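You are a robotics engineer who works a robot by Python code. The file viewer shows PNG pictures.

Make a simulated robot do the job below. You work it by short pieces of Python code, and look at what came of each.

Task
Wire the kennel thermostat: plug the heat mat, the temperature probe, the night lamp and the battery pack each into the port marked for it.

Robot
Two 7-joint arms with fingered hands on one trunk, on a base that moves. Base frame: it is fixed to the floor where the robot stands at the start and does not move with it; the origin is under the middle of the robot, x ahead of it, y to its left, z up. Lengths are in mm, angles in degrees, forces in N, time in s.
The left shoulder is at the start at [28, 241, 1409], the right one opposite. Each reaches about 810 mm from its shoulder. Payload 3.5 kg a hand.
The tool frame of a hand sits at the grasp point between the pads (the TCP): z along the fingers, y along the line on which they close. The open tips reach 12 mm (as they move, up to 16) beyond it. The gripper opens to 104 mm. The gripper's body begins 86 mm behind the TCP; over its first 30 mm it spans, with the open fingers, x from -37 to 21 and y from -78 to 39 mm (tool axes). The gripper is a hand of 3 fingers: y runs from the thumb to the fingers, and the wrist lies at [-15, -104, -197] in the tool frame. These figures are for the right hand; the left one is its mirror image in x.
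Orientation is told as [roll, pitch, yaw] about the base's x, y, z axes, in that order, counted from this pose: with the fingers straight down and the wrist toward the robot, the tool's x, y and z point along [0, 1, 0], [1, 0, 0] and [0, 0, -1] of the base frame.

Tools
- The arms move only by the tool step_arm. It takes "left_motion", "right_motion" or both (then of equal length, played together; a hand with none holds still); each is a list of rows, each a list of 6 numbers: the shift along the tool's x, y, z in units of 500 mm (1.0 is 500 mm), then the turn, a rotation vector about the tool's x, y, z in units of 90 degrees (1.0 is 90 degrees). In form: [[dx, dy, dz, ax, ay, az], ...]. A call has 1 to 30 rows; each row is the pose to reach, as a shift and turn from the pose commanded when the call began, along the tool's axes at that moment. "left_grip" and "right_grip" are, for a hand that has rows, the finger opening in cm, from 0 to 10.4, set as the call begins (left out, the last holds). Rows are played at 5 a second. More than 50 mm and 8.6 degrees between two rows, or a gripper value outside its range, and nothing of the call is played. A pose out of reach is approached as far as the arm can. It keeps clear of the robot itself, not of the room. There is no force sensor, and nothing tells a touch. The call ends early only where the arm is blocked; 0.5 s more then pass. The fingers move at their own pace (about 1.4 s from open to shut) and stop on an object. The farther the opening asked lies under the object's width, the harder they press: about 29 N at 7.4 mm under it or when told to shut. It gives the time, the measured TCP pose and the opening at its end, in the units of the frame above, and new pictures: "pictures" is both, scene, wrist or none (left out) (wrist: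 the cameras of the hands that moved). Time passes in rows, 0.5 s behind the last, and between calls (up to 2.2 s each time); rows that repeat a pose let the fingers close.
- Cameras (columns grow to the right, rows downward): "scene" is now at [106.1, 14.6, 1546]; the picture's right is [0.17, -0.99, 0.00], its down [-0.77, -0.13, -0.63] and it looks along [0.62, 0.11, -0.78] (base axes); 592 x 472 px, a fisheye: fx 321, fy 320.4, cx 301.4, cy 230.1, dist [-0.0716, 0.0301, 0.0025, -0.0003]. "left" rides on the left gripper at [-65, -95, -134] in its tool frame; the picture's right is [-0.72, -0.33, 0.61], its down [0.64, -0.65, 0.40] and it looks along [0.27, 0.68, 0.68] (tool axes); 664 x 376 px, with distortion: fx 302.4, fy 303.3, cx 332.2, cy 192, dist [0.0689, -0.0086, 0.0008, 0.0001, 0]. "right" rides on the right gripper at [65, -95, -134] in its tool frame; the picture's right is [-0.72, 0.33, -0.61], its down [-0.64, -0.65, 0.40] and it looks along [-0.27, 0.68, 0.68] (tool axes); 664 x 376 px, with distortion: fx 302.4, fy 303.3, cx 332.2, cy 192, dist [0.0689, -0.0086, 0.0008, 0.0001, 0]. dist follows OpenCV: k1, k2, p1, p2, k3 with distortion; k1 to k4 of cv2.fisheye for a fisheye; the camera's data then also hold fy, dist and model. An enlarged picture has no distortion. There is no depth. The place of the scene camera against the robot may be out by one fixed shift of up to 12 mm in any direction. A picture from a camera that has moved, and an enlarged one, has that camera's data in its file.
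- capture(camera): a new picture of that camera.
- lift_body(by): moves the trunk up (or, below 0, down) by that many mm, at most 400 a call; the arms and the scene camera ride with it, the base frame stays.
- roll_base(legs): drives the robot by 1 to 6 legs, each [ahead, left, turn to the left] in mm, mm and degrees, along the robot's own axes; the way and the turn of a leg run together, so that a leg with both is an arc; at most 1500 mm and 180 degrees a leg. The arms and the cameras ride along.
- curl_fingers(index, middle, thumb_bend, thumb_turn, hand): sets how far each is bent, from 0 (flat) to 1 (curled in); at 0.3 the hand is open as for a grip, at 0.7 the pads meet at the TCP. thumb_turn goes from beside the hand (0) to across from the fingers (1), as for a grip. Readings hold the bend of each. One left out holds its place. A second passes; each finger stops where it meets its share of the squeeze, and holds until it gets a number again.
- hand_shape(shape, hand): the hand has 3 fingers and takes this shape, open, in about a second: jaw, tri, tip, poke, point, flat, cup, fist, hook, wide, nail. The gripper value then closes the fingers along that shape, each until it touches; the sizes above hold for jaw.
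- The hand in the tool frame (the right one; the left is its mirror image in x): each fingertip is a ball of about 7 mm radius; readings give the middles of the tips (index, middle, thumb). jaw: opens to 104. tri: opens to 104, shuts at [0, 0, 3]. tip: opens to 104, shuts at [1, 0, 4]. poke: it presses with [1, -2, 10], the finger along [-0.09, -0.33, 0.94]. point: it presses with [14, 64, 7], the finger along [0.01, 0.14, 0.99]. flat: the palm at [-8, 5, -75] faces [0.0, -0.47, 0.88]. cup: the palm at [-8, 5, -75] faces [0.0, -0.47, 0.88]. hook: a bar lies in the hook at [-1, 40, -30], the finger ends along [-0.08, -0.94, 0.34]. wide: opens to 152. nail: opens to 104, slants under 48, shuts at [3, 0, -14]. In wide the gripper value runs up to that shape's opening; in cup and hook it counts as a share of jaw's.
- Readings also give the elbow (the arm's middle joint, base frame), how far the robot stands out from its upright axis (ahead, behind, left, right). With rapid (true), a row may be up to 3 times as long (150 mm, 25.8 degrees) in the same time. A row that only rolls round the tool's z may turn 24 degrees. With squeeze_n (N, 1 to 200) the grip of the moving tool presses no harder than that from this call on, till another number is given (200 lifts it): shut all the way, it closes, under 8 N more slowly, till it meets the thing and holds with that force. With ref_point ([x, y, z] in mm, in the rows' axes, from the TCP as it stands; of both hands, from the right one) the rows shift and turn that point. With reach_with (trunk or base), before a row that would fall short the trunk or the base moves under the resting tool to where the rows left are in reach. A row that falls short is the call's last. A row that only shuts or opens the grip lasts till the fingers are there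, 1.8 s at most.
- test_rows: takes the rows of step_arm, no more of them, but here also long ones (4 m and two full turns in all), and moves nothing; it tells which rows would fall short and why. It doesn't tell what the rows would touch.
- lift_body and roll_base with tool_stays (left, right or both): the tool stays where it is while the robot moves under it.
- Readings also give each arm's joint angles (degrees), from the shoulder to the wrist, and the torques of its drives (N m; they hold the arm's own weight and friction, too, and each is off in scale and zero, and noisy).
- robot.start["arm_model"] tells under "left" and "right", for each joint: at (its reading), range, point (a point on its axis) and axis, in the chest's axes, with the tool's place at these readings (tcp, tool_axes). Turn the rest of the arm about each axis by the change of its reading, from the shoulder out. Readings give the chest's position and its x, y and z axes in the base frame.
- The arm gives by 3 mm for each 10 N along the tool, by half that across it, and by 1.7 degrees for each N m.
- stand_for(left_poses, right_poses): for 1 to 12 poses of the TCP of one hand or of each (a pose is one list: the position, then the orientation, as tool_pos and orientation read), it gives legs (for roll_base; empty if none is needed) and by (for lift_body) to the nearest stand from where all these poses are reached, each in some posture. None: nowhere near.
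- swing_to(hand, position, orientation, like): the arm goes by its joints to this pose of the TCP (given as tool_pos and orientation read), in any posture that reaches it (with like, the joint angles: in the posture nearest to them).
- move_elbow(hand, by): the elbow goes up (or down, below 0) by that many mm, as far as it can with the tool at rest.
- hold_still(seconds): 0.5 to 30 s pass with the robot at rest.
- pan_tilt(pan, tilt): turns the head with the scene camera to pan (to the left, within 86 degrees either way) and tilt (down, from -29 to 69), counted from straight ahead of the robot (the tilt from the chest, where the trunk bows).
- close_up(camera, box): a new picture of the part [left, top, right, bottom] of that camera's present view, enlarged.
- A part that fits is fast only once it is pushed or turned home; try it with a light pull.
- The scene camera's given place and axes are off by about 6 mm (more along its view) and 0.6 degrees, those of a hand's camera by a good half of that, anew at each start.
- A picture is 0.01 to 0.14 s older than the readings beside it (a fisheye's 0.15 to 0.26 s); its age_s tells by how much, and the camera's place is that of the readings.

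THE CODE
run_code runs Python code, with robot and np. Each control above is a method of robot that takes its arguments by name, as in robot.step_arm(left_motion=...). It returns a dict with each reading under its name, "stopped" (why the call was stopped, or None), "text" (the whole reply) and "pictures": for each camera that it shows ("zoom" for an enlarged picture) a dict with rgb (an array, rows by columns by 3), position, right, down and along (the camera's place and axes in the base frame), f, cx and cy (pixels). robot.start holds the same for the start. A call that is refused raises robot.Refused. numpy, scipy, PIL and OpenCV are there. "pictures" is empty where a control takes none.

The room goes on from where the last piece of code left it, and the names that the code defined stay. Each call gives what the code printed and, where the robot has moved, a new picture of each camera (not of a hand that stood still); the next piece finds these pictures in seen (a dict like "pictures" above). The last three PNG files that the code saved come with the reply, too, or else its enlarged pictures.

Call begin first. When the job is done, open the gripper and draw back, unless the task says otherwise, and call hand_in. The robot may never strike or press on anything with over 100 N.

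Request:
begin()

```text
The code runs in /workdir/runs/start0.
time_s: 0.0
left_tool_pos: [401.2, 252.7, 1111.1]
left_orientation: [0.0, 0.0, 0.1]
left_grip_width: 103.7
left_shape: jaw
left_bend: [0.3, 0.3, 0.3, 0.97]
left_fingertips: [[-6.2, 57.9, 3.0], [11.6, 58.9, 4.1], [-0.2, -59.6, 2.1]]
left_joint angles: [10.5, 31.2, -11.4, 132.1, 21.1, -95.8, 28.4]
left_joint torques: [6.01, 3.5, 2.79, 4.32, -0.41, 0.46, 0.07]
left_elbow: [98.0, 391.3, 1155.2]
right_tool_pos: [379.9, -155.3, 1148.0]
right_orientation: [0.0, 0.0, 0.1]
right_grip_width: 103.7
right_shape: jaw
right_bend: [0.3, 0.3, 0.3, 0.97]
right_fingertips: [[6.1, 58.6, 2.7], [-10.8, 59.8, 4.4], [-0.1, -59.1, 2.3]]
right_joint angles: [14.6, 2.8, -18.7, 137.5, -5.4, -114.1, 16.1]
right_joint torques: [7.54, -0.94, 0.43, 3.7, -0.1, 0.51, 0.1]
right_elbow: [125.6, -245.6, 1123.0]
trunk travel left (down, up): [-504.0, 250.0]
robot x, y, heading: [-0.9, 0.0, -0.1]
stands out: [477.0, 240.0, 462.0, 308.0]
chest position: [8.7, -0.7, 1408.7]
chest axes: [[0.9998, 0.0, -0.0218], [0.0, 1.0, 0.0], [0.0218, 0.0, 0.9998]]
head pan, tilt: [9.6, 51.1]
at 0 s; pictures: scene, right, left
```

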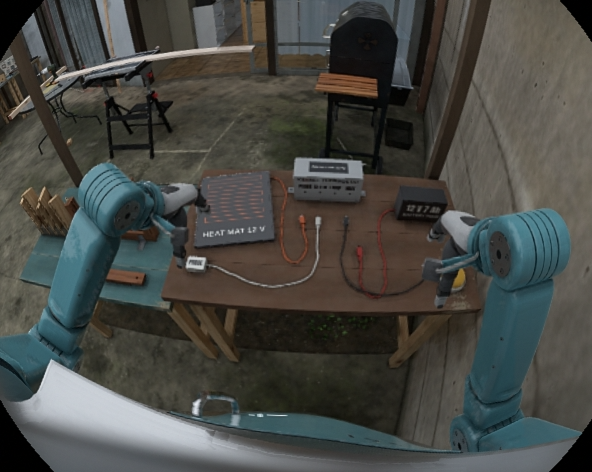

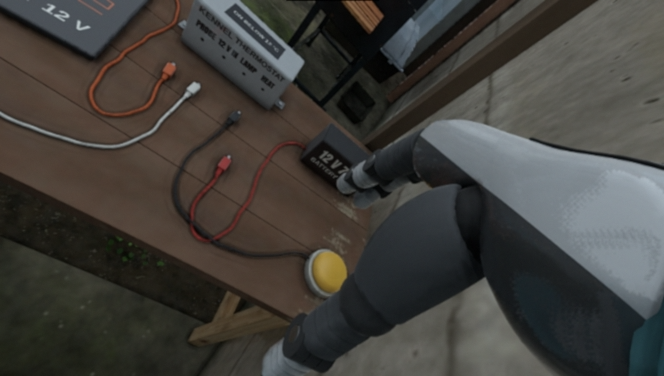

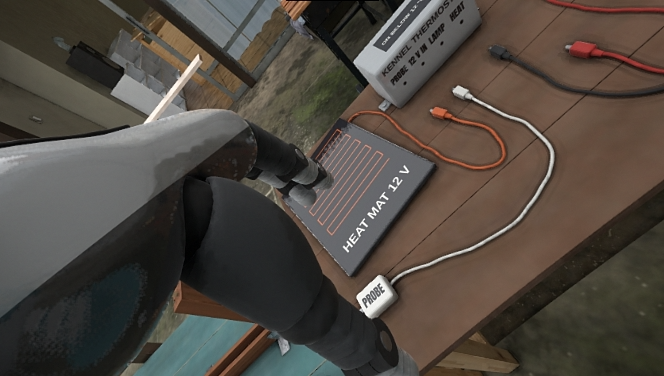

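```python
import json
from PIL import Image
print(robot.start.keys())
for k,v in robot.start['pictures'].items():
    print(k,{a:b for a,b in v.items() if a!='rgb'})
print(robot.start['arm_model'])
z=robot.close_up(camera='scene',box=[270,140,390,235])
Image.fromarray(z['pictures']['zoom']['rgb']).save('a.png')
print({a:b for a,b in z['pictures']['zoom'].items() if a!='rgb'}, z['pictures']['zoom']['rgb'].shape)
z=robot.close_up(camera='left',box=[340,0,620,150])
Image.fromarray(z['pictures']['zoom']['rgb']).save('b.png')
z=robot.close_up(camera='right',box=[130,0,330,190])
Image.fromarray(z['pictures']['zoom']['rgb']).save('c.png')
```

```text
dict_keys(['stopped', 'text', 'time_s', 'left_tool_pos', 'left_orientation', 'left_grip_width', 'left_shape', 'left_bend', 'left_fingertips', 'left_joint angles', 'left_joint torques', 'left_elbow', 'right_tool_pos', 'right_orientation', 'right_grip_width', 'right_shape', 'right_bend', 'right_fingertips', 'right_joint angles', 'right_joint torques', 'right_elbow', 'trunk travel left (down, up)', 'robot x, y, heading', 'stands out', 'chest position', 'chest axes', 'head pan, tilt', 'pictures', 'arm_model'])
scene {'position': array([ 106.1,   14.6, 1546. ]), 'right': array([ 0.1672, -0.9859,  0.    ]), 'down': array([-0.7669, -0.1301, -0.6284]), 'along': array([ 0.6196,  0.1051, -0.7779]), 'f': 321.0, 'cx': 301.4, 'cy': 230.1, 'fy': 320.4, 'dist': array([-0.0716,  0.0301,  0.0025, -0.0003]), 'model': 'fisheye', 'age_s': 0.204}
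right {'position': array([ 283.5,  -90.4, 1281.3]), 'right': array([ 0.3267, -0.7189,  0.6135]), 'down': array([-0.6527, -0.6412, -0.4037]), 'along': array([ 0.6837, -0.2685, -0.6787]), 'f': 302.4, 'cx': 332.2, 'cy': 192.0, 'fy': 303.3, 'dist': array([ 0.0689, -0.0086,  0.0008,  0.0001,  0.    ]), 'model': 'radial', 'age_s': 0.052}
left {'position': array([ 308.8,  189. , 1246.3]), 'right': array([-0.3266, -0.7193, -0.6131]), 'down': array([-0.6522,  0.641 , -0.4047]), 'along': array([ 0.6841,  0.2676, -0.6785]), 'f': 302.4, 'cx': 332.2, 'cy': 192.0, 'fy': 303.3, 'dist': array([ 0.0689, -0.0086,  0.0008,  0.0001,  0.    ]), 'model': 'radial', 'age_s': 0.055}
{'left': {'at': [10.48, 31.23, -11.41, 132.12, 21.07, -95.83, 28.4], 'range': [[-66.0, 170.0], [-23.0, 147.0], [-147.0, 147.0], [2.0, 144.0], [-164.0, 164.0], [-115.0, 115.0], [-172.0, 172.0]], 'point': [[20.0, 173.5, 0.0], [20.0, 240.5, 0.0], [34.1, 287.4, -76.1], [95.1, 392.0, -251.4], [173.0, 357.7, -212.4], [291.2, 268.1, -94.8], [325.3, 268.1, -138.0]], 'axis': [[0.0, -1.0, 0.0], [0.9833, 0.0, 0.1819], [-0.1556, -0.5185, 0.8408], [-0.102, -0.8382, -0.5357], [-0.6244, 0.4732, -0.6214], [-0.3736, -0.8796, -0.2944], [-0.619, 0.0, 0.7854]], 'slides': [False, False, False, False, False, False, False], 'tcp': [399.9, 253.0, -289.7], 'tool_axes': [[0.0001, 1.0, 0.0], [0.9998, -0.0001, 0.0217], [0.0217, 0.0, -0.9998]]}, 'right': {'at': [14.6, 2.85, -18.68, 137.48, -5.36, -114.06, 16.07], 'range': [[-66.0, 170.0], [-23.0, 147.0], [-147.0, 147.0], [2.0, 144.0], [-164.0, 164.0], [-115.0, 115.0], [-172.0, 172.0]], 'point': [[20.0, -173.5, 0.0], [20.0, -240.5, 0.0], [42.8, -245.0, -87.4], [122.4, -246.3, -285.1], [185.7, -218.0, -222.2], [268.4, -170.1, -58.8], [302.4, -170.1, -102.0]], 'axis': [[0.0, -1.0, 0.0], [-0.9677, 0.0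, -0.2521], [0.2518, -0.0497, -0.9665], [0.298, -0.9462, 0.1263], [0.4368, 0.2528, 0.8633], [0.2173, -0.9609, 0.1714], [0.6191, -0.0001, -0.7853]], 'slides': [False, False, False, False, False, False, False], 'tcp': [377.1, -155.0, -253.7], 'tool_axes': [[0.0001, 1.0, 0.0], [0.9998, -0.0001, 0.0218], [0.0218, 0.0, -0.9998]]}}
{'position': array([ 106.1,   14.6, 1546. ]), 'right': array([ 0.1672, -0.9859,  0.    ]), 'down': array([-0.7669, -0.1301, -0.6284]), 'along': array([ 0.6196,  0.1051, -0.7779]), 'f': 1493.9, 'cx': 151.3, 'cy': 508.4, 'age_s': 0.204} (592, 592, 3)
at 0 s; pictures: a.png, b.png, c.png
```

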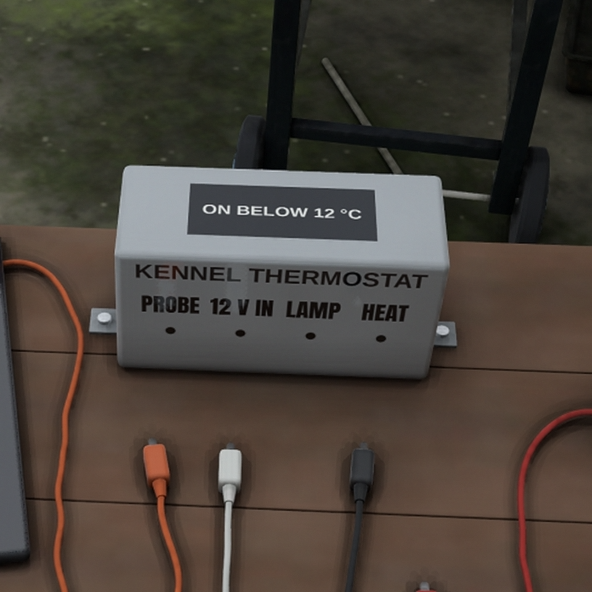

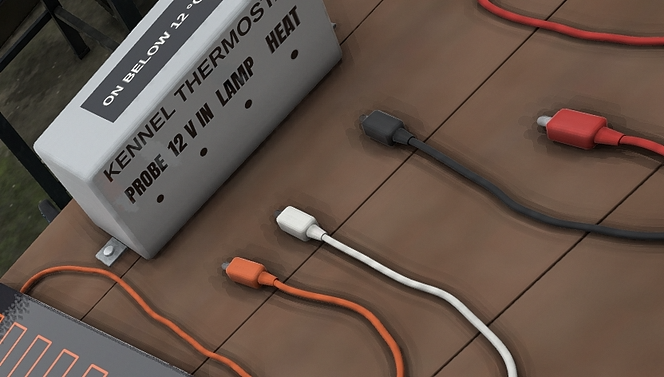

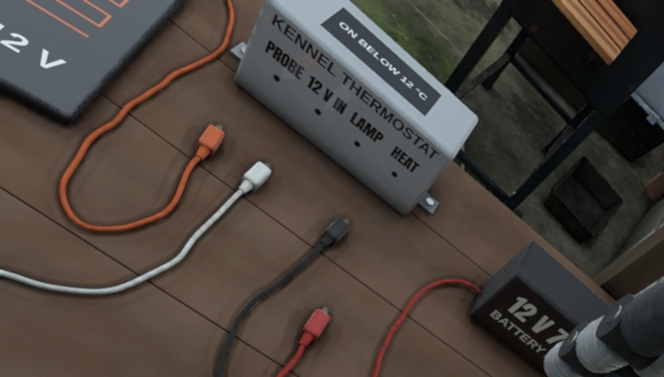

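```python
import cv2
from scipy.spatial.transform import Rotation as Rot
np.set_printoptions(precision=2,suppress=True,linewidth=160)
def ray(p,u,v):
    fx=p['f'];fy=p.get('fy',fx)
    K=np.array([[fx,0,p['cx']],[0,fy,p['cy']],[0,0,1.]])
    pt=np.array([[[u,v]]],float)
    m=p.get('model')
    if m=='fisheye': x,y=cv2.fisheye.undistortPoints(pt,K,np.array(p['dist'],float))[0,0]
    elif m=='radial': x,y=cv2.undistortPoints(pt,K,np.array(p['dist'],float))[0,0]
    else: x,y=(u-p['cx'])/fx,(v-p['cy'])/fy
    d=x*np.array(p['right'])+y*np.array(p['down'])+np.array(p['along'])
    return np.array(p['position'],float),d/np.linalg.norm(d)
def proj(p,X):
    X=np.array(X,float)-p['position']
    c=np.array([X@p['right'],X@p['down'],X@p['along']])
    fx=p['f'];fy=p.get('fy',fx)
    K=np.array([[fx,0,p['cx']],[0,fy,p['cy']],[0,0,1.]])
    m=p.get('model')
    if m=='fisheye': return cv2.fisheye.projectPoints(c.reshape(1,1,3),np.zeros(3),np.zeros(3),K,np.array(p['dist'],float))[0][0,0]
    if m=='radial': return cv2.projectPoints(c.reshape(1,1,3),np.zeros(3),np.zeros(3),K,np.array(p['dist'],float))[0][0,0]
    return np.array([c[0]/c[2]*fx+p['cx'],c[1]/c[2]*fy+p['cy']])
def tri(*obs):
    A=np.zeros((3,3));b=np.zeros(3);rs=[]
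    for p,u,v in obs:
        o,d=ray(p,u,v);M=np.eye(3)-np.outer(d,d);A+=M;b+=M@o;rs.append((o,M))
    X=np.linalg.solve(A,b)
    return X,[round(float(np.linalg.norm(M@(X-o))),1) for o,M in rs]
def onz(p,u,v,z):
    o,d=ray(p,u,v);return o+d*(z-o[2])/d[2]
def onx(p,u,v,x):
    o,d=ray(p,u,v);return o+d*(x-o[0])/d[0]
def zoom(cam,box,name=None):
    p=robot.close_up(camera=cam,box=[int(round(b)) for b in box])['pictures']['zoom']
    if name: Image.fromarray(p['rgb']).save(name)
    return p
S0=zoom('scene',[270,140,390,235])
L0=zoom('left',[340,0,620,150])
R0=zoom('right',[130,0,330,190])
pts={'probe':[(170,330),(160,198),(276,78)],'12v':[(240,333),(204,152),(318,112)],'lamp':[(310,336),(248,104),(357,144)],'heat':[(381,339),(294,55),(394,174)],
'orange':[(155,462),(245,270),(211,139)],'white':[(230,466),(294,221),(257,174)],'black':[(363,466),(380,126),(336,230)],'screwL':[(104,318),(108,251),(238,50)]}
for k,v in pts.items():
    print(k,tri((S0,*v[0]),(L0,*v[1]),(R0,*v[2])),tri((L0,*v[1]),(R0,*v[2])))
print('red',tri((L0,576,128),(R0,317,322)))
S1=zoom('scene',[320,170,490,330],'a.png')
S2=zoom('scene',[170,160,340,320],'b.png')
R1=zoom('right',[150,110,390,320],'c.png')
```

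```text
probe (array([800.27, 116.28, 850.02]), [9.7, 4.2, 6.6]) (array([792.1 , 113.29, 851.28]), [2.2, 2.2])
12v (array([805.05,  70.65, 850.09]), [9.7, 4.3, 6.1]) (array([797.52,  68.18, 850.76]), [1.7, 1.7])
lamp (array([809.37,  25.52, 850.82]), [9.4, 3.9, 6.2]) (array([802.33,  23.62, 851.14]), [1.9, 1.9])
heat (array([813.46, -19.55, 851.62]), [9.1, 3.7, 6.0]) (array([806.3 , -20.65, 851.98]), [1.7, 1.7])
orange (array([711.09, 110.56, 820.85]), [9.7, 3.9, 6.2]) (array([706.72, 107.62, 819.6 ]), [1.7, 1.7])
white (array([715.2 ,  64.34, 821.38]), [9.1, 3.4, 6.0]) (array([710.99,  62.19, 819.9 ]), [1.7, 1.7])
black (array([728.49, -17.6 , 821.69]), [9.1, 2.8, 6.6]) (array([724.09, -18.96, 820.09]), [2.2, 2.2])
screwL (array([830.55, 169.05, 821.12]), [11.0, 3.4, 9.5]) (array([818.78, 166.  , 824.07]), [4.0, 4.0])
red (array([621.12, -65.5 , 821.27]), [0.7, 0.7])
at 0 s; pictures: a.png, b.png, c.png
```

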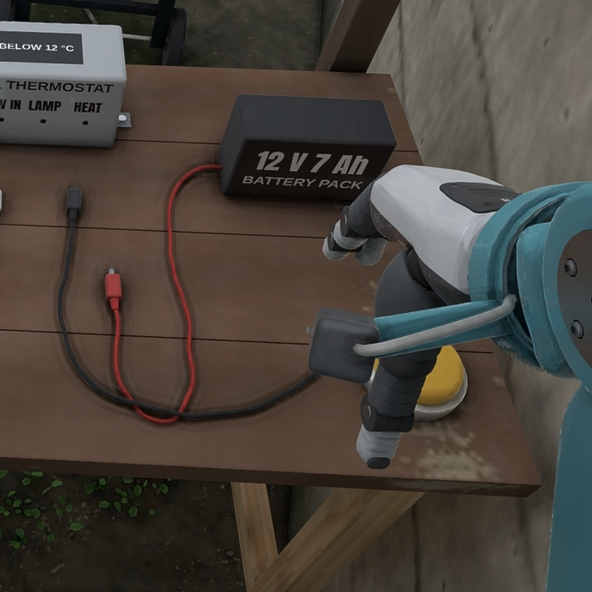

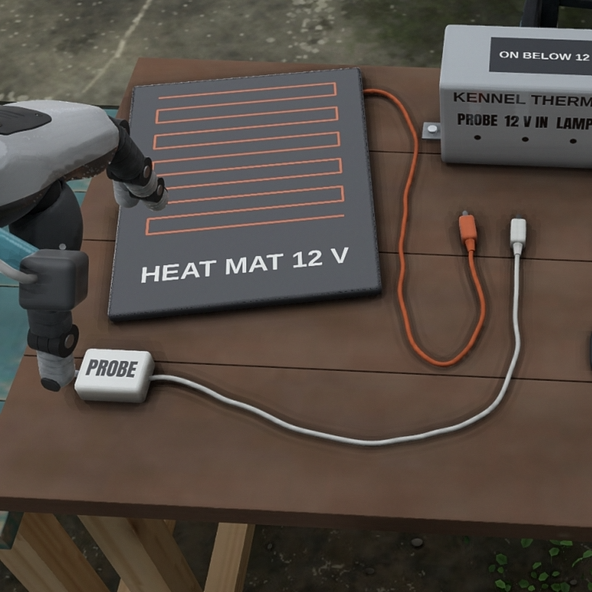

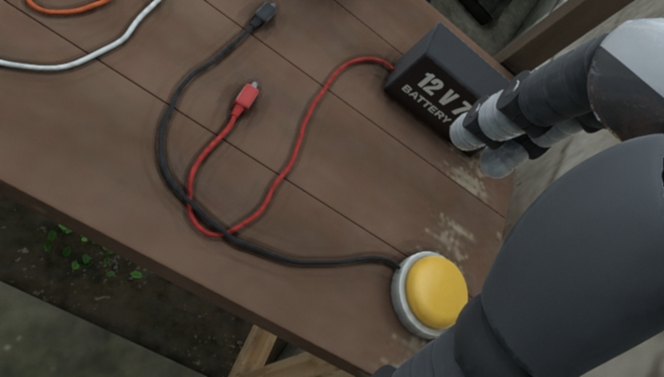

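```python
sc=robot.start['pictures']['scene']
for uv in [(163,298),(320,309),(484,311),(203,171),(444,180)]:
    print(uv,onz(sc,*uv,812))
for uv in [(232,360),(395,362),(215,357)]:
    print('floor',uv,onz(sc,*uv,0))
R0m=np.array([[0,1,0],[1,0,0],[0,0,-1.]]).T
def o2R(o): return Rot.from_euler('xyz',o,degrees=True).as_matrix()@R0m
def R2o(R): return Rot.from_matrix(R@R0m.T).as_euler('xyz',degrees=True)
def Rz(a): return Rot.from_euler('z',a,degrees=True).as_matrix()
def Ry(a): return Rot.from_euler('y',a,degrees=True).as_matrix()
def Rx(a): return Rot.from_euler('x',a,degrees=True).as_matrix()
def gripR(hand,head,tilt,lean=0):
    s=1 if hand=='right' else -1
    return Rz(head)@Rx(lean)@Ry(-tilt)@Rz(90*s)@R0m
print(gripR('right',0,30),R2o(gripR('right',0,30)))
def P(pos,R): return [float(x) for x in list(pos)+list(R2o(R))]
rp=[P([707,108,822],gripR('right',6,25)),P([795,-21,851],gripR('right',6,25)),P([621,-65,822],gripR('right',6,25)),P([785,68,851],gripR('right',6,25))]
lp=[P([707,108,822],gripR('left',6,25)),P([795,-21,851],gripR('left',6,25)),P([780,113,851],gripR('left',6,25))]
print(robot.stand_for(right_poses=rp)['text'])
print(robot.stand_for(left_poses=lp)['text'])
print(robot.stand_for(left_poses=lp,right_poses=rp)['text'])
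A=zoom('left',[420,70,484,134],'a.png')
B=zoom('left',[555,25,619,80],'b.png')
C=zoom('left',[395,40,459,104],'c.png')
```

```text
(163, 298) [392.12 446.42 812.  ]
(320, 309) [447.45  25.22 812.  ]
(484, 311) [ 487.46 -442.18  812.  ]
(203, 171) [906.36 517.63 812.  ]
(444, 180) [1019.18 -373.68  812.  ]
floor (232, 360) [456.67 425.24   0.  ]
floor (395, 362) [ 571.98 -385.02    0.  ]
floor (215, 357) [450.7  515.64   0.  ]
[[-0.87  0.    0.5 ]
 [ 0.    1.    0.  ]
 [-0.5   0.   -0.87]] [-30.   0.  90.]
legs: [[150.0, 75.0, 0.0]]
by: -400.0
legs: [[225.0, -75.0, 0.0]]
by: -200.0
legs: [[225.0, 0.0, 0.0]]
by: -300.0
at 0 s; pictures: scene, a.png, b.png, c.png
```

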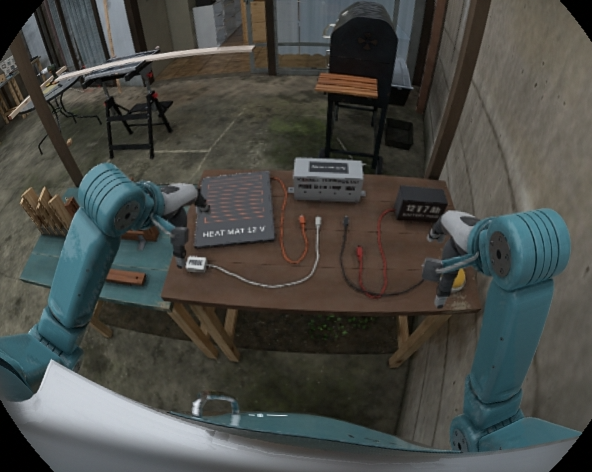

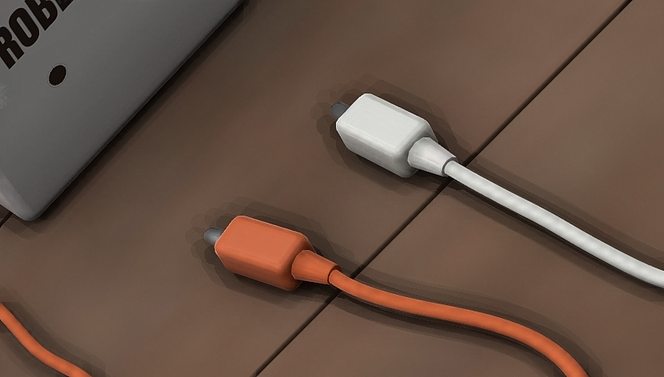

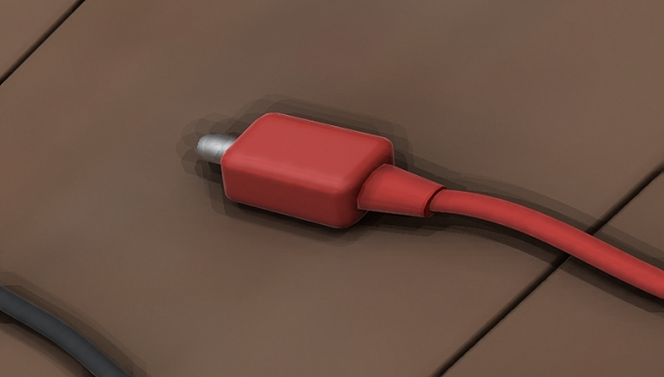

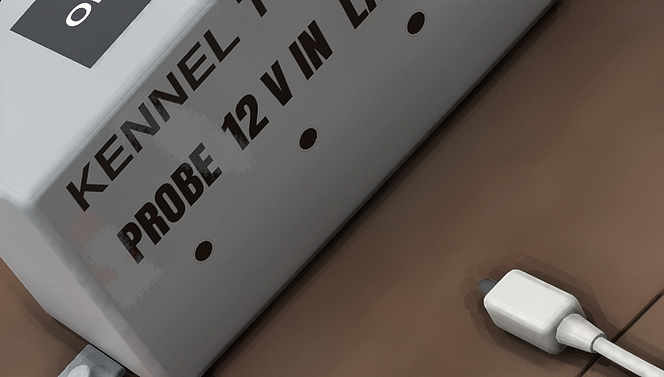

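```python
last=robot.start
def upd(r):
    global last
    last=r
    if r.get('stopped'): print('STOPPED:',r['stopped'])
    return r
def pose(h,r=None):
    r=r or last
    return np.array(r[h+'_tool_pos'],float),o2R(r[h+'_orientation'])
cmd={h:pose(h) for h in('left','right')}
def resync():
    for h in('left','right'): cmd[h]=pose(h)
def mkrows(h,pos,R,step=30,astep=6,n=None):
    p0,Rr=cmd[h]
    d=Rr.T@(np.array(pos,float)-p0); rv=Rot.from_matrix(Rr.T@R).as_rotvec(degrees=True)
    n=n or max(1,int(np.ceil(max(np.linalg.norm(d)/step,np.linalg.norm(rv)/astep))))
    return [[float(x) for x in list(d*(i/n)/500)+list(rv*(i/n)/90)] for i in range(1,n+1)]
def show(h):
    print(h,last[h+'_tool_pos'],last[h+'_orientation'],'w',last[h+'_grip_width'],'J',last[h+'_joint angles'],'elb',last[h+'_elbow'],'out',last['stands out'])
def move(h,pos=None,R=None,grip=None,step=30,astep=6,hold=0,pics='none',quiet=False,**kw):
    pos=cmd[h][0] if pos is None else np.array(pos,float); R=cmd[h][1] if R is None else R
    rows=mkrows(h,pos,R,step,astep); rows+= [rows[-1]]*hold
    a={h+'_motion':rows,'pictures':pics}
    if grip is not None: a[h+'_grip']=grip
    r=upd(robot.step_arm(**a,**kw))
    p,Rm=pose(h)
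    e=np.linalg.norm(p-pos); ea=np.degrees(Rot.from_matrix(Rm.T@R).magnitude())
    if r.get('stopped') or e>8:
        print('OFF',e,ea,r['text'][:600]); cmd[h]=(p,Rm)
    else: cmd[h]=(pos,R)
    if not quiet: show(h); print('  err',p-pos,round(ea,2))
    return r
for h,p in(('right',[400,-130,1170]),('left',[400,200,1170])):
    print(robot.test_rows(**{h+'_motion':mkrows(h,p,gripR(h,0,25))})['text'])
```

```text
every row is in reach
right fingertips at the last pose, as now bent (base frame): [[395.0, -72.0, 1164.0], [411.0, -71.0, 1171.0], [400.0, -189.0, 1168.0]]
every row is in reach
left fingertips at the last pose, as now bent (base frame): [[396.0, 142.0, 1165.0], [412.0, 141.0, 1171.0], [401.0, 259.0, 1168.0]]
at 0 s; pictures: scene
```

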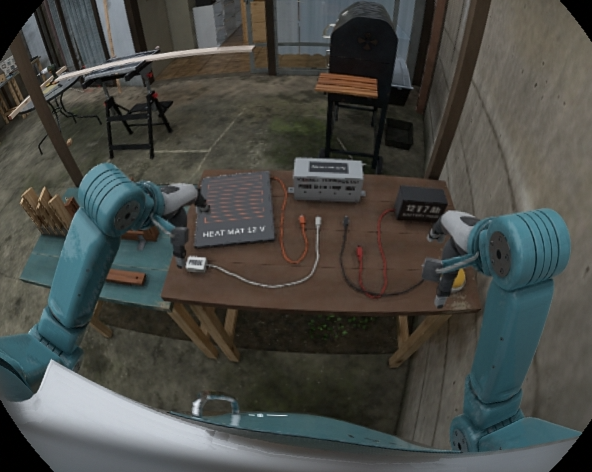

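```python
sc=robot.start['pictures']['scene']
move('left',[430,150,1170],gripR('left',0,25))
move('right',[430,-60,1170],gripR('right',0,25))
for uv in [(408,372),(398,415),(415,170)]:
    print('floor',uv,onz(sc,*uv,0))
```

```text
left [428.7, 150.5, 1170.3] [25.0, 0.0, -90.0] w 103.7 J [34.9, 40.3, -29.1, 120.9, 67.8, -78.2, -47.7] elb [178.7, 427.6, 1224.7] out [455.0, 240.0, 500.0, 308.0]
  err [-1.3  0.5  0.3] 0.0
right [428.7, -59.0, 1169.1] [-25.0, -0.3, 90.0] w 103.7 J [37.1, 22.5, -34.2, 119.1, 52.7, -85.6, -41.5] elb [215.9, -340.5, 1191.0] out [452.0, 240.0, 500.0, 412.0]
  err [-1.3  1.  -0.9] 0.3
floor (408, 372) [ 521.3  -458.51    0.  ]
floor (398, 415) [ 288.99 -424.26    0.  ]
floor (415, 170) [2091.22 -559.86    0.  ]
at 7 s; pictures: scene, right, left
```

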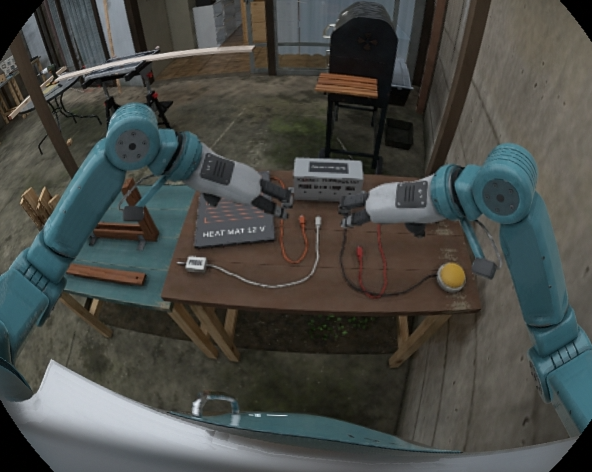

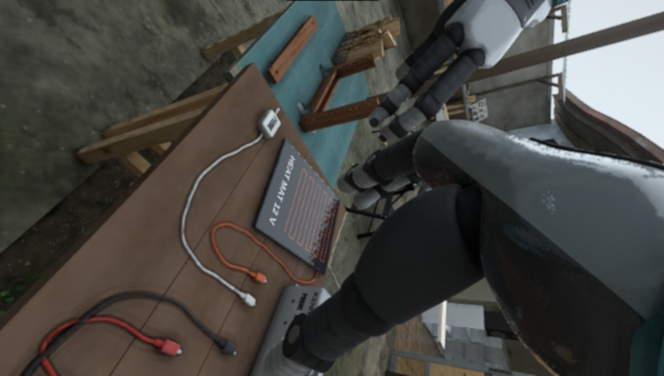

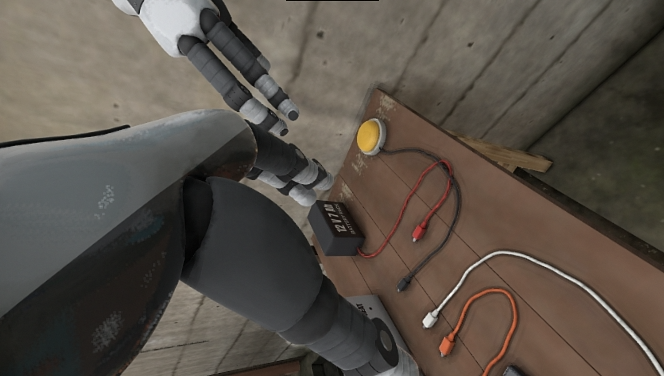

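```python
r=upd(robot.roll_base(legs=[[0,70,0]]));print(r['robot x, y, heading'])
r=upd(robot.lift_body(by=-160));print(r['stands out'],r['chest position'],r['chest axes'])
r=upd(robot.roll_base(legs=[[190,0,0]]));print(r['text'])
resync()
```

```text
[-3.0, 63.8, -0.0]
[452.0, 240.0, 531.0, 457.0] [32.6, 69.3, 1250.5] [[0.9956, 0.0, -0.094], [0.0, 1.0, 0.0], [0.094, 0.0, 0.9956]]
time_s: 12.9
left_tool_pos: [627.9, 221.0, 1009.7]
left_orientation: [24.7, 0.0, -89.8]
left_grip_width: 103.7
left_shape: jaw
left_bend: [0.3, 0.3, 0.3, 0.97]
left_fingertips: [[-6.2, 57.9, 3.0], [11.6, 58.9, 4.1], [-0.2, -59.6, 2.1]]
left_joint angles: [41.4, 48.8, -36.2, 126.9, 69.8, -70.8, -41.4]
left_joint torques: [7.91, 3.25, 4.58, 2.88, 0.04, 0.52, 0.09]
left_elbow: [389.1, 526.5, 1089.1]
right_tool_pos: [627.6, 11.0, 1009.6]
right_orientation: [-25.0, -0.1, 90.2]
right_grip_width: 103.7
right_shape: jaw
right_bend: [0.3, 0.3, 0.3, 0.97]
right_fingertips: [[6.1, 58.6, 2.7], [-10.8, 59.8, 4.4], [-0.1, -59.1, 2.3]]
right_joint angles: [47.0, 32.1, -45.1, 125.0, 55.7, -77.7, -31.0]
right_joint torques: [9.8, 1.75, 4.03, 2.93, 0.1, 0.55, 0.09]
right_elbow: [441.5, -314.1, 1063.7]
trunk travel left (down, up): [-345.0, 410.0]
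robot x, y, heading: [196.2, 70.5, 0.1]
stands out: [454.0, 240.0, 531.0, 457.0]
chest position: [232.5, 69.4, 1250.8]
chest axes: [[0.9953, 0.0015, -0.097], [-0.0015, 1.0, 0.0], [0.097, 0.0002, 0.9953]]
head pan, tilt: [9.6, 51.1]
at 13 s; pictures: scene, right, left
```

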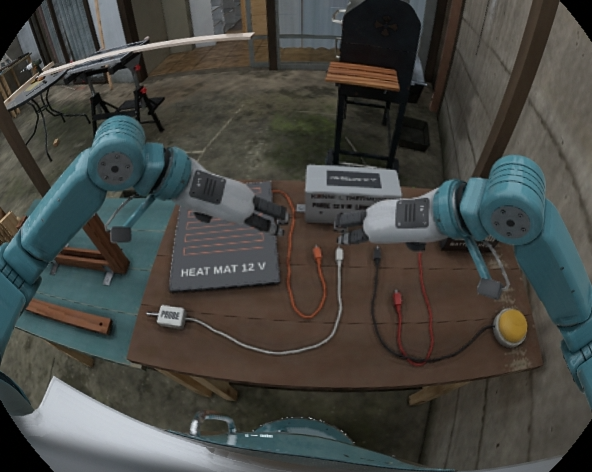

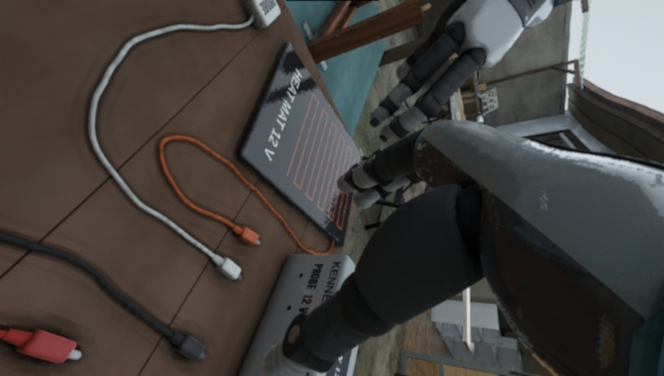

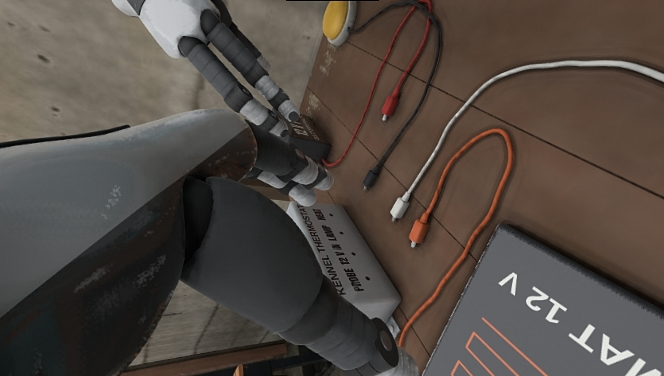

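```python
r=move('right',grip=1.7,hold=6,pics='both')
print(r['right_fingertips'],r['right_bend'])
r=move('left',grip=10.4,hold=1,pics='both')
zoom('left',[230,60,400,200],'a.png')
zoom('scene',[300,180,400,270],'b.png')
zoom('right',[200,160,400,340],'c.png');
```

```text
right [624.1, 10.3, 1010.8] [-25.2, -0.1, 89.9] w 15.8 J [46.9, 32.1, -45.1, 125.1, 55.7, -77.6, -31.0] elb [441.3, -315.5, 1065.1] out [452.0, 240.0, 531.0, 457.0]
  err [-3.5 -0.7  1.2] 0.36
[[5.6, 14.8, 3.5], [-11.3, 15.0, 4.0], [0.3, -17.5, 3.1]] [0.64, 0.64, 0.63, 1.0]
left [625.2, 220.5, 1011.6] [25.0, -0.1, -89.8] w 103.7 J [41.4, 48.8, -36.2, 127.0, 69.7, -70.8, -41.4] elb [389.9, 524.9, 1091.8] out [452.0, 240.0, 531.0, 457.0]
  err [-2.7 -0.5  1.9] 0.32
at 16 s; pictures: scene, right, a.png, b.png, c.png
```

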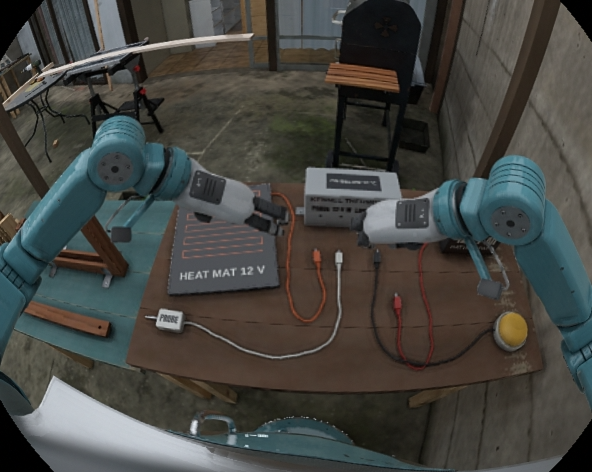

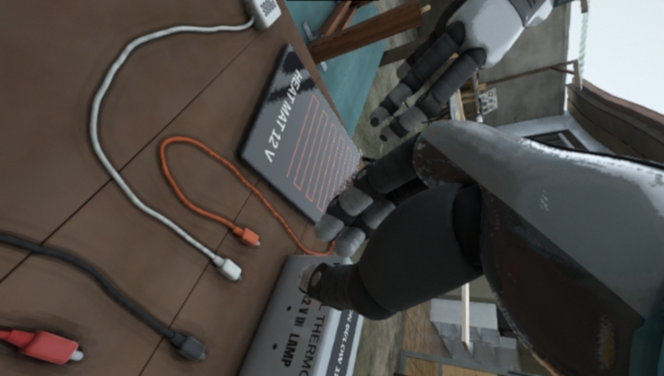

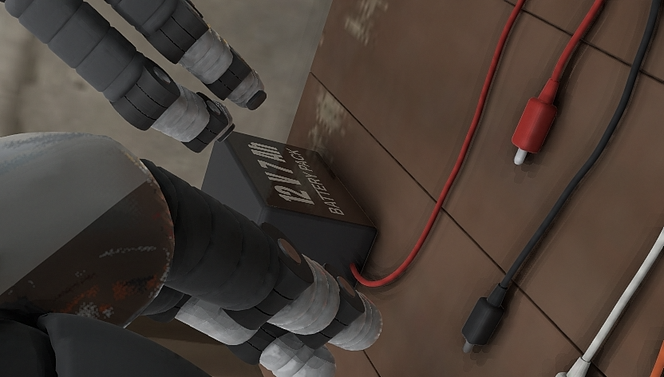

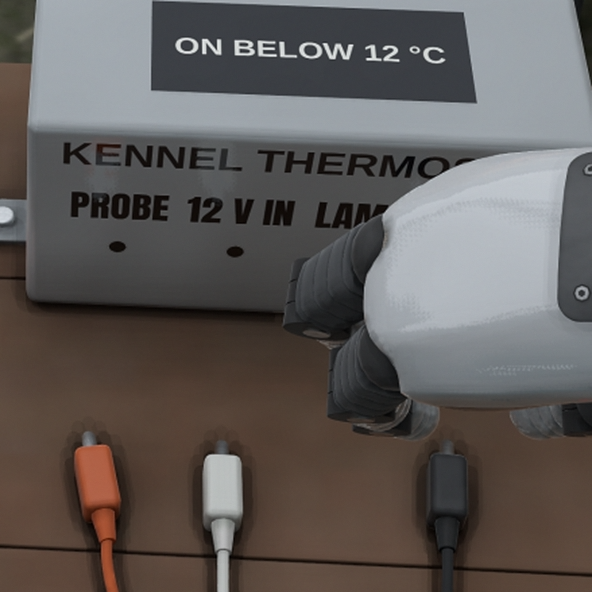

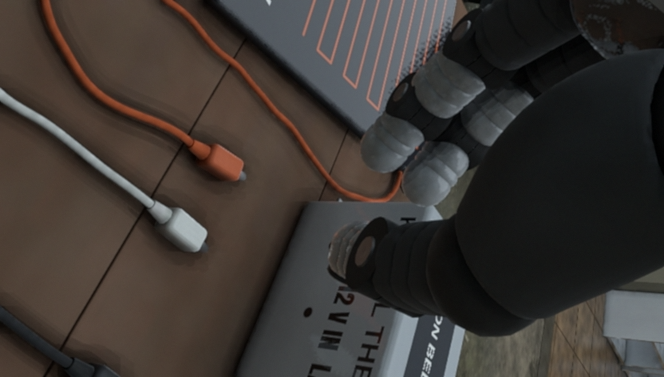

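```python
CAM={'left':np.array([-65,-95,-134.]),'right':np.array([65,-95,-134.])}
# left hand as side camera: fingers to the right, camera on top
Rside=np.array([[0,0,-1],[1,0,0],[0,-1,0.]]).T
print(np.linalg.det(Rside),R2o(Rside))
for R,p in[(Rside,[700,260,940]),(Rx(25)@Rside,[700,260,940]),(Rx(45)@Rside,[720,230,920])]:
    print(R2o(R),R[:,2],p+R@CAM['left'])
    print(robot.test_rows(left_motion=mkrows('left',p,R))['text'])
sc=seen['scene']
print(sc['position'])
def trace(p,uvs,z):
    X=np.array([onz(p,u,v,z) for u,v in uvs]);return X,np.linalg.norm(np.diff(X,axis=0),axis=1).sum()
print(trace(sc,[(493,327),(475,338),(455,354),(430,364),(405,360),(383,343),(373,315),(376,285),(377,266)],815))
print(trace(sc,[(275,194),(288,198),(294,212),(289,250),(290,290),(296,312),(309,320),(321,311),(325,292),(319,267)],815))
print(trace(sc,[(184,322),(205,328),(235,346),(275,357),(310,350),(335,333),(339,300),(339,267)],815))
```

```text
1.0 [-90.   0.   0.]
[-90.   0.   0.] [ 0. -1.  0.] [ 605.  394. 1005.]
every row is in reach
left fingertips at the last pose, as now bent (base frame): [[755.0, 256.0, 947.0], [756.0, 255.0, 930.0], [638.0, 257.0, 941.0]]
[-65.   0.   0.] [ 0.   -0.91 -0.42] [ 605.    353.98 1055.54]
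every row is in reach
left fingertips at the last pose, as now bent (base frame): [[755.0, 254.0, 945.0], [756.0, 260.0, 930.0], [638.0, 258.0, 940.0]]
[-45.   0.   0.] [ 0.   -0.71 -0.71] [ 625.    278.79 1060.71]
every row is in reach
left fingertips at the last pose, as now bent (base frame): [[775.0, 223.0, 923.0], [776.0, 234.0, 911.0], [658.0, 228.0, 919.0]]
[ 335.    84.7 1385.8]
(array([[ 593.75, -290.62,  815.  ],
       [ 566.59, -240.26,  815.  ],
       [ 529.74, -190.1 ,  815.  ],
       [ 506.9 , -134.54,  815.  ],
       [ 512.62,  -82.31,  815.  ],
       [ 544.21,  -36.24,  815.  ],
       [ 601.75,  -12.17,  815.  ],
       [ 671.31,  -14.39,  815.  ],
       [ 718.91,  -14.56,  815.  ]]), np.float64(467.4964897377706))
(array([[894.45, 248.39, 815.  ],
       [885.72, 212.94, 815.  ],
       [841.62, 189.41, 815.  ],
       [729.83, 179.71, 815.  ],
       [632.66, 158.91, 815.  ],
       [586.3 , 138.32, 815.  ],
       [573.54, 110.77, 815.  ],
       [596.39,  90.8 , 815.  ],
       [639.75,  88.79, 815.  ],
       [697.19, 109.11, 815.  ]]), np.float64(513.8517115022012))
(array([[516.61, 353.96, 815.  ],
       [515.31, 306.37, 815.  ],
       [493.12, 237.87, 815.  ],
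       [487.5 , 159.66, 815.  ],
       [512.66,  99.08, 815.  ],
       [554.  ,  57.93, 815.  ],
       [625.91,  58.75, 815.  ],
       [703.94,  67.25, 815.  ]]), np.float64(472.36132114070995))
at 16 s; pictures: scene
```

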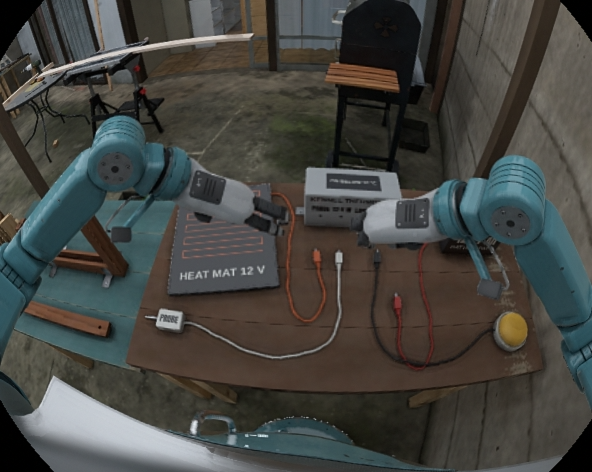

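```python
def camtool(h,campos,R): return np.array(campos,float)-R@CAM[h]
RL=gripR('left',-40,85)
p=camtool('left',[720,370,950],RL);print(p)
t=robot.test_rows(left_motion=mkrows('left',p,RL));print(t['text'])
if 'every row' in t['text']:
    move('left',p,RL,grip=3,pics='both')
```

```text
[ 765.53  207.78 1003.07]
every row is in reach
left fingertips at the last pose, as now bent (base frame): [[727.0, 161.0, 998.0], [728.0, 159.0, 1015.0], [802.0, 251.0, 1004.0]]
left [761.2, 206.3, 1006.5] [85.3, 0.3, -130.2] w 29.7 J [34.5, 29.1, -20.5, 76.8, 117.6, -67.2, -168.0] elb [399.5, 446.8, 1026.7] out [596.0, 240.0, 448.0, 457.0]
  err [-4.33 -1.48  3.43] 0.47
at 19 s; pictures: scene, left
```

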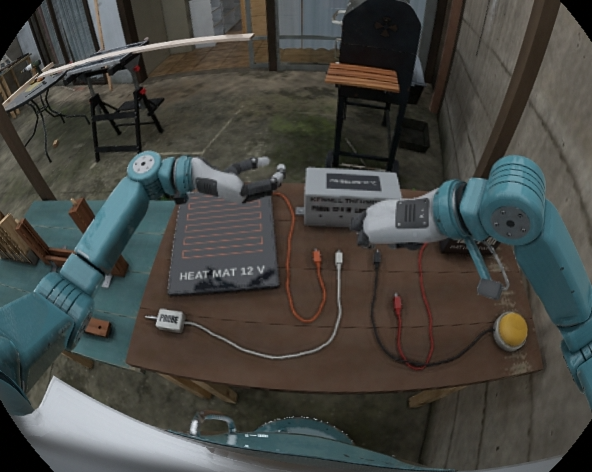

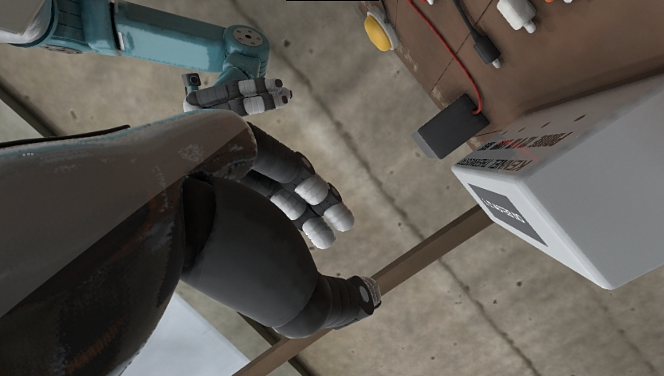

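```python
def look(cam,X,size=100,name=None,N=800,up=(0,0,1),ret=False):
    p=robot.capture(camera=cam)['pictures'][cam]
    X=np.array(X,float);o=np.array(p['position'],float)
    a=X-o;D=np.linalg.norm(a);a/=D
    r=np.cross(a,np.array(up,float));r/=np.linalg.norm(r);d=np.cross(a,r)
    cs=np.array([proj(p,X+r*i*size/2+d*j*size/2) for i in(-1,1) for j in(-1,1)])
    H,W=p['rgb'].shape[:2]
    box=[max(0,cs[:,0].min()),max(0,cs[:,1].min()),min(W,cs[:,0].max()),min(H,cs[:,1].max())]
    z=zoom(cam,box)
    f=N*D/size
    Kv=np.array([[f,0,(N-1)/2],[0,f,(N-1)/2],[0,0,1]]);Kz=np.array([[z['f'],0,z['cx']],[0,z['f'],z['cy']],[0,0,1]])
    Rv=np.array([r,d,a]);Rzz=np.array([z['right'],z['down'],z['along']])
    Hm=Kz@Rzz@Rv.T@np.linalg.inv(Kv)
    im=cv2.warpPerspective(z['rgb'],Hm,(N,N),flags=cv2.INTER_CUBIC|cv2.WARP_INVERSE_MAP)
    v={'rgb':im,'position':np.array(z['position'],float),'right':r,'down':d,'along':a,'f':f,'cx':(N-1)/2,'cy':(N-1)/2}
    if name: save(v,name)
    return v
def save(v,name,marks=(),gamma=0.75):
    im=(255*(v['rgb']/255.)**gamma).astype(np.uint8).copy()
    for X in marks:
        u=proj(v,X);cv2.drawMarker(im,(int(round(u[0])),int(round(u[1]))),(0,255,0),cv2.MARKER_CROSS,9,1)
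    Image.fromarray(im).save(name)
def go(h,pos=None,R=None,**kw):
    # move relative to the measured pose
    p,Rm=pose(h); 
    if R is None: R=cmd[h][1]
    if pos is None: pos=cmd[h][0]
    cmd[h]=(p,Rm)
    return move(h,pos,R,**kw)
RL=gripR('left',-45,60)
p=camtool('left',[700,330,975],RL);print(p)
t=robot.test_rows(left_motion=mkrows('left',p,RL));print(t['text'])
go('left',p,RL,pics='both')
```

```text
[737.86 157.79 964.29]
every row is in reach
left fingertips at the last pose, as now bent (base frame): [[720.0, 141.0, 958.0], [726.0, 135.0, 973.0], [753.0, 172.0, 964.0]]
left [738.5, 158.4, 961.6] [59.8, -0.2, -134.8] w 29.7 J [44.0, 29.7, -35.9, 79.6, 103.6, -68.1, -139.8] elb [433.8, 445.1, 1052.5] out [574.0, 240.0, 451.0, 458.0]
  err [ 0.64  0.61 -2.69] 0.35
at 21 s; pictures: scene, left
```

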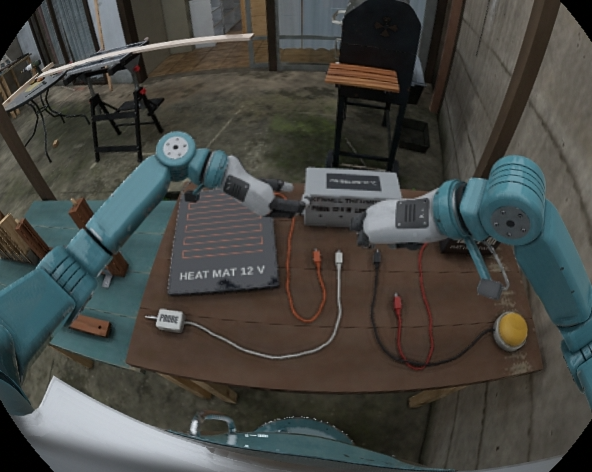

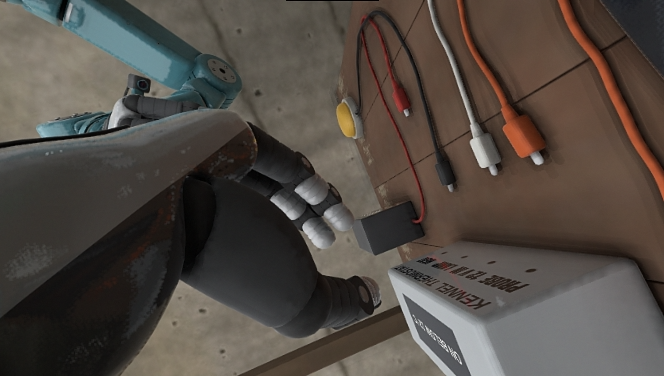

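```python
La=look('left',[708,108,820],80,'a.png')
Sa=look('scene',[715,65,820],200,'b.png')
Lb=look('left',[797,60,865],130,'c.png')
```

```text
at 21 s; pictures: a.png, b.png, c.png
```

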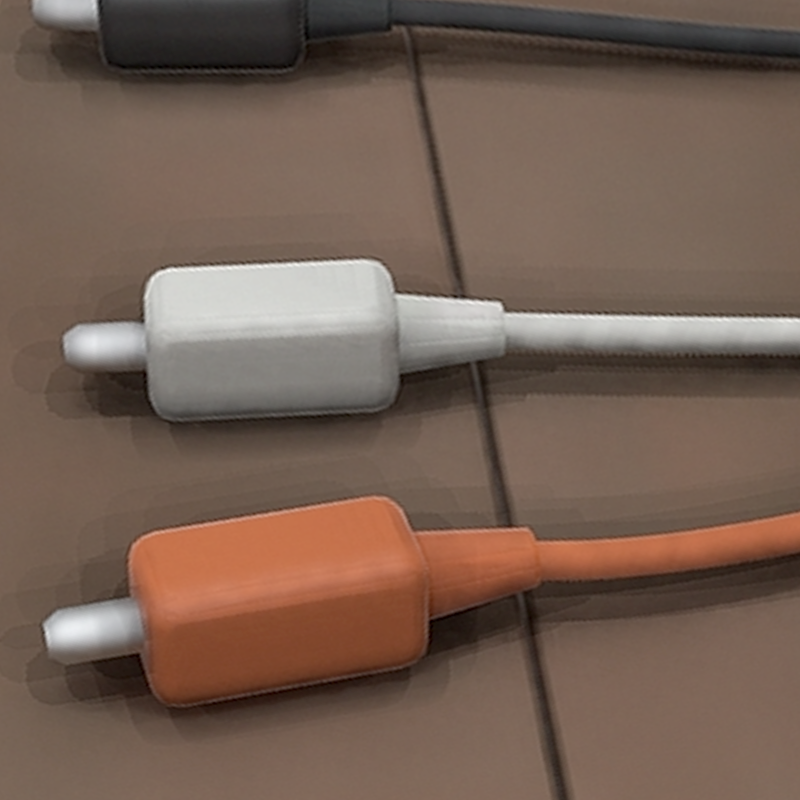

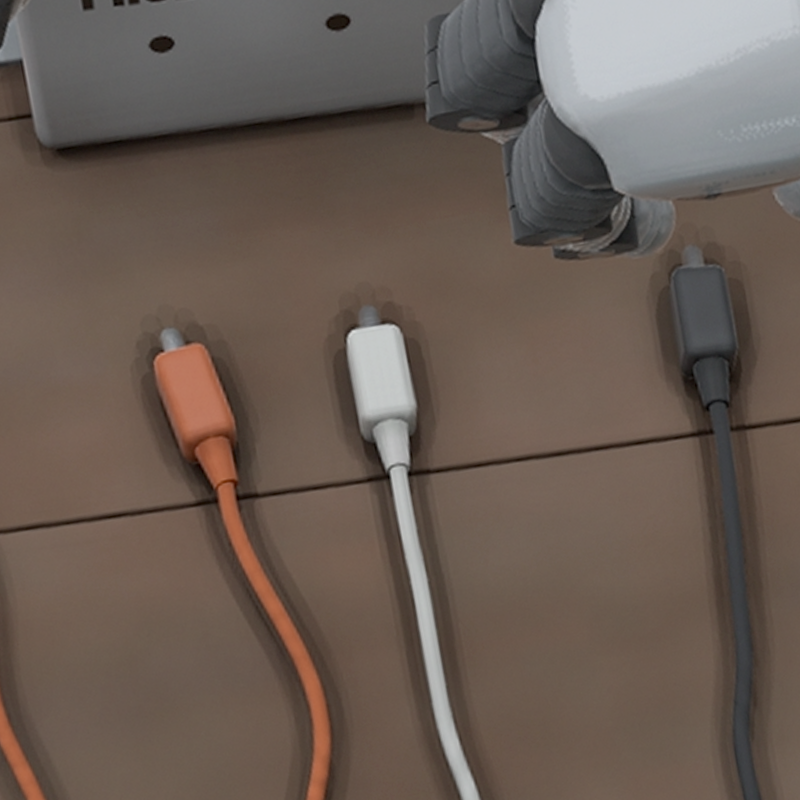

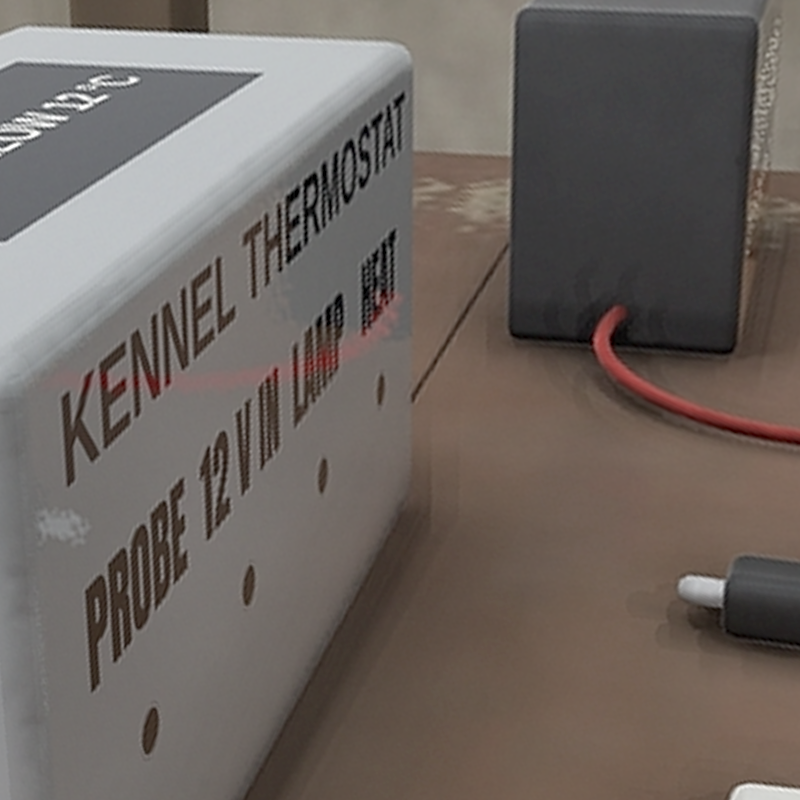

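```python
print('or tip',tri((La,43,636),(Sa,170,333)),'or boot end',tri((La,536,561),(Sa,226,482)))
print('wh tip',tri((La,63,348),(Sa,368,311)),'boot',tri((La,505,333),(Sa,399,466)))
print('bl tip',tri((Lb,678,589),(Sa,692,251)),'boot',tri((La,391,10),(Sa,718,402)))
print('probe',tri((Lb,151,731),(Sa,161,44)),'12v',tri((Lb,249,585),(Sa,338,22)))
print(La['position'],last['left_tool_pos'],np.array(last['left_tool_pos'])+pose('left')[1]@CAM['left'])
print(La['along'],Sa['position'])
```

```text
or tip (array([745.38, 124.1 , 804.61]), [3.3, 3.3]) or boot end (array([697.33, 110.95, 805.55]), [4.3, 4.3])
wh tip (array([750.05,  72.12, 804.26]), [3.3, 3.3]) boot (array([700.22,  67.21, 804.77]), [4.3, 4.3])
bl tip (array([765.59, -15.1 , 803.49]), [3.4, 3.4]) boot (array([715.58, -15.66, 804.67]), [4.1, 4.1])
probe (array([814.83, 122.97, 838.04]), [3.6, 3.6]) 12v (array([820.19,  75.92, 838.04]), [3.6, 3.6])
[702.2 332.4 974. ] [738.5, 158.4, 961.6] [700.09 330.48 972.5 ]
[ 0.02 -0.82 -0.57] [ 335.    84.5 1385.8]
at 21 s; pictures: none, as the robot has not moved
```

```python
from scipy import ndimage as ndi
PORT={'probe':np.array([805,118,843.]),'12v':np.array([810,73,843.]),'lamp':np.array([814.5,28,843.]),'heat':np.array([819,-17,843.])}
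OBS=[]
def portview(cam,name=None):
    c=(PORT['12v']+PORT['lamp'])/2
    v=look(cam,c,200,N=1000)
    g=v['rgb'].astype(float).mean(2)
    bg=ndi.median_filter(g[::4,::4],25); bg=cv2.resize(bg,(1000,1000))
    m=(g<0.55*bg)
    lab,n=ndi.label(m); c=[]
    for i in range(1,n+1):
        ys,xs=np.nonzero(lab==i)
        if 60<len(xs)<1800:
            C=np.cov(xs,ys); fill=len(xs)/(4*np.pi*np.sqrt(max(np.linalg.det(C),1e-6)))
            if fill>0.95: c.append((xs.mean(),ys.mean(),len(xs)))
    im=(255*(v['rgb']/255.)**.75).astype(np.uint8)
    for x,y,a in c: cv2.circle(im,(int(x),int(y)),25,(0,255,0),1)
    v['cands']=c; v['im']=im; v['cam']=cam
    v['tool']=pose(cam) if cam!='scene' else None
    v['raw']=robot.capture(camera=cam)['pictures'][cam]
    return v
def montage(ims,name,w=500,cols=3):
    ims=[cv2.resize(i,(w,w),interpolation=cv2.INTER_AREA) for i in ims]
    while len(ims)%cols: ims.append(np.zeros_like(ims[0]))
    Image.fromarray(np.vstack([np.hstack(ims[i:i+cols]) for i in range(0,len(ims),cols)])).save(name)
V=[]
RR=gripR('right',45,60)
p=camtool('right',[660,-260,1000],RR);print(p)
t=robot.test_rows(right_motion=mkrows('right',p,RR));print(t['text'])
RR=gripR('right',10,50)
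p=camtool('right',[560,-140,1020],RR);print(p)
t=robot.test_rows(right_motion=mkrows('right',p,RR));print(t['text'])
go('right',p,RR,pics='both')
V+=[portview('left'),portview('right'),portview('scene')]
for v in V: print(np.round(v['cands'],1))
montage([v['im'] for v in V],'a.png')
```

```text
[697.86 -87.79 989.29]
every row is in reach
right fingertips at the last pose, as now bent (base frame): [[685.0, -77.0, 983.0], [691.0, -71.0, 998.0], [709.0, -99.0, 989.0]]
[685.74 -21.36 983.66]
every row is in reach
right fingertips at the last pose, as now bent (base frame): [[680.0, -7.0, 977.0], [691.0, -5.0, 990.0], [688.0, -38.0, 982.0]]
right [688.0, -20.6, 984.8] [-49.9, 0.1, 99.9] w 15.8 J [37.4, 42.3, -44.8, 119.7, 53.5, -47.7, -62.1] elb [393.4, -357.6, 1061.2] out [574.0, 240.0, 451.0, 503.0]
  err [2.26 0.76 1.14] 0.17
[[590.6 384.7  64. ]
 [540.5 412.   85. ]
 [489.3 485.8 127. ]
 [424.  579.7 215. ]
 [338.5 702.7 362. ]]
[[244.3 430.5 366. ]
 [421.6 481.2 461. ]
 [619.8 538.1 572. ]
 [842.4 601.8 708. ]]
[[419.4 387.  678. ]
 [597.8 443.2 529. ]
 [369.7 474.7 539. ]
 [138.  506.7 556. ]
 [897.9 539.1  93. ]]
at 22 s; pictures: scene, right, a.png
```

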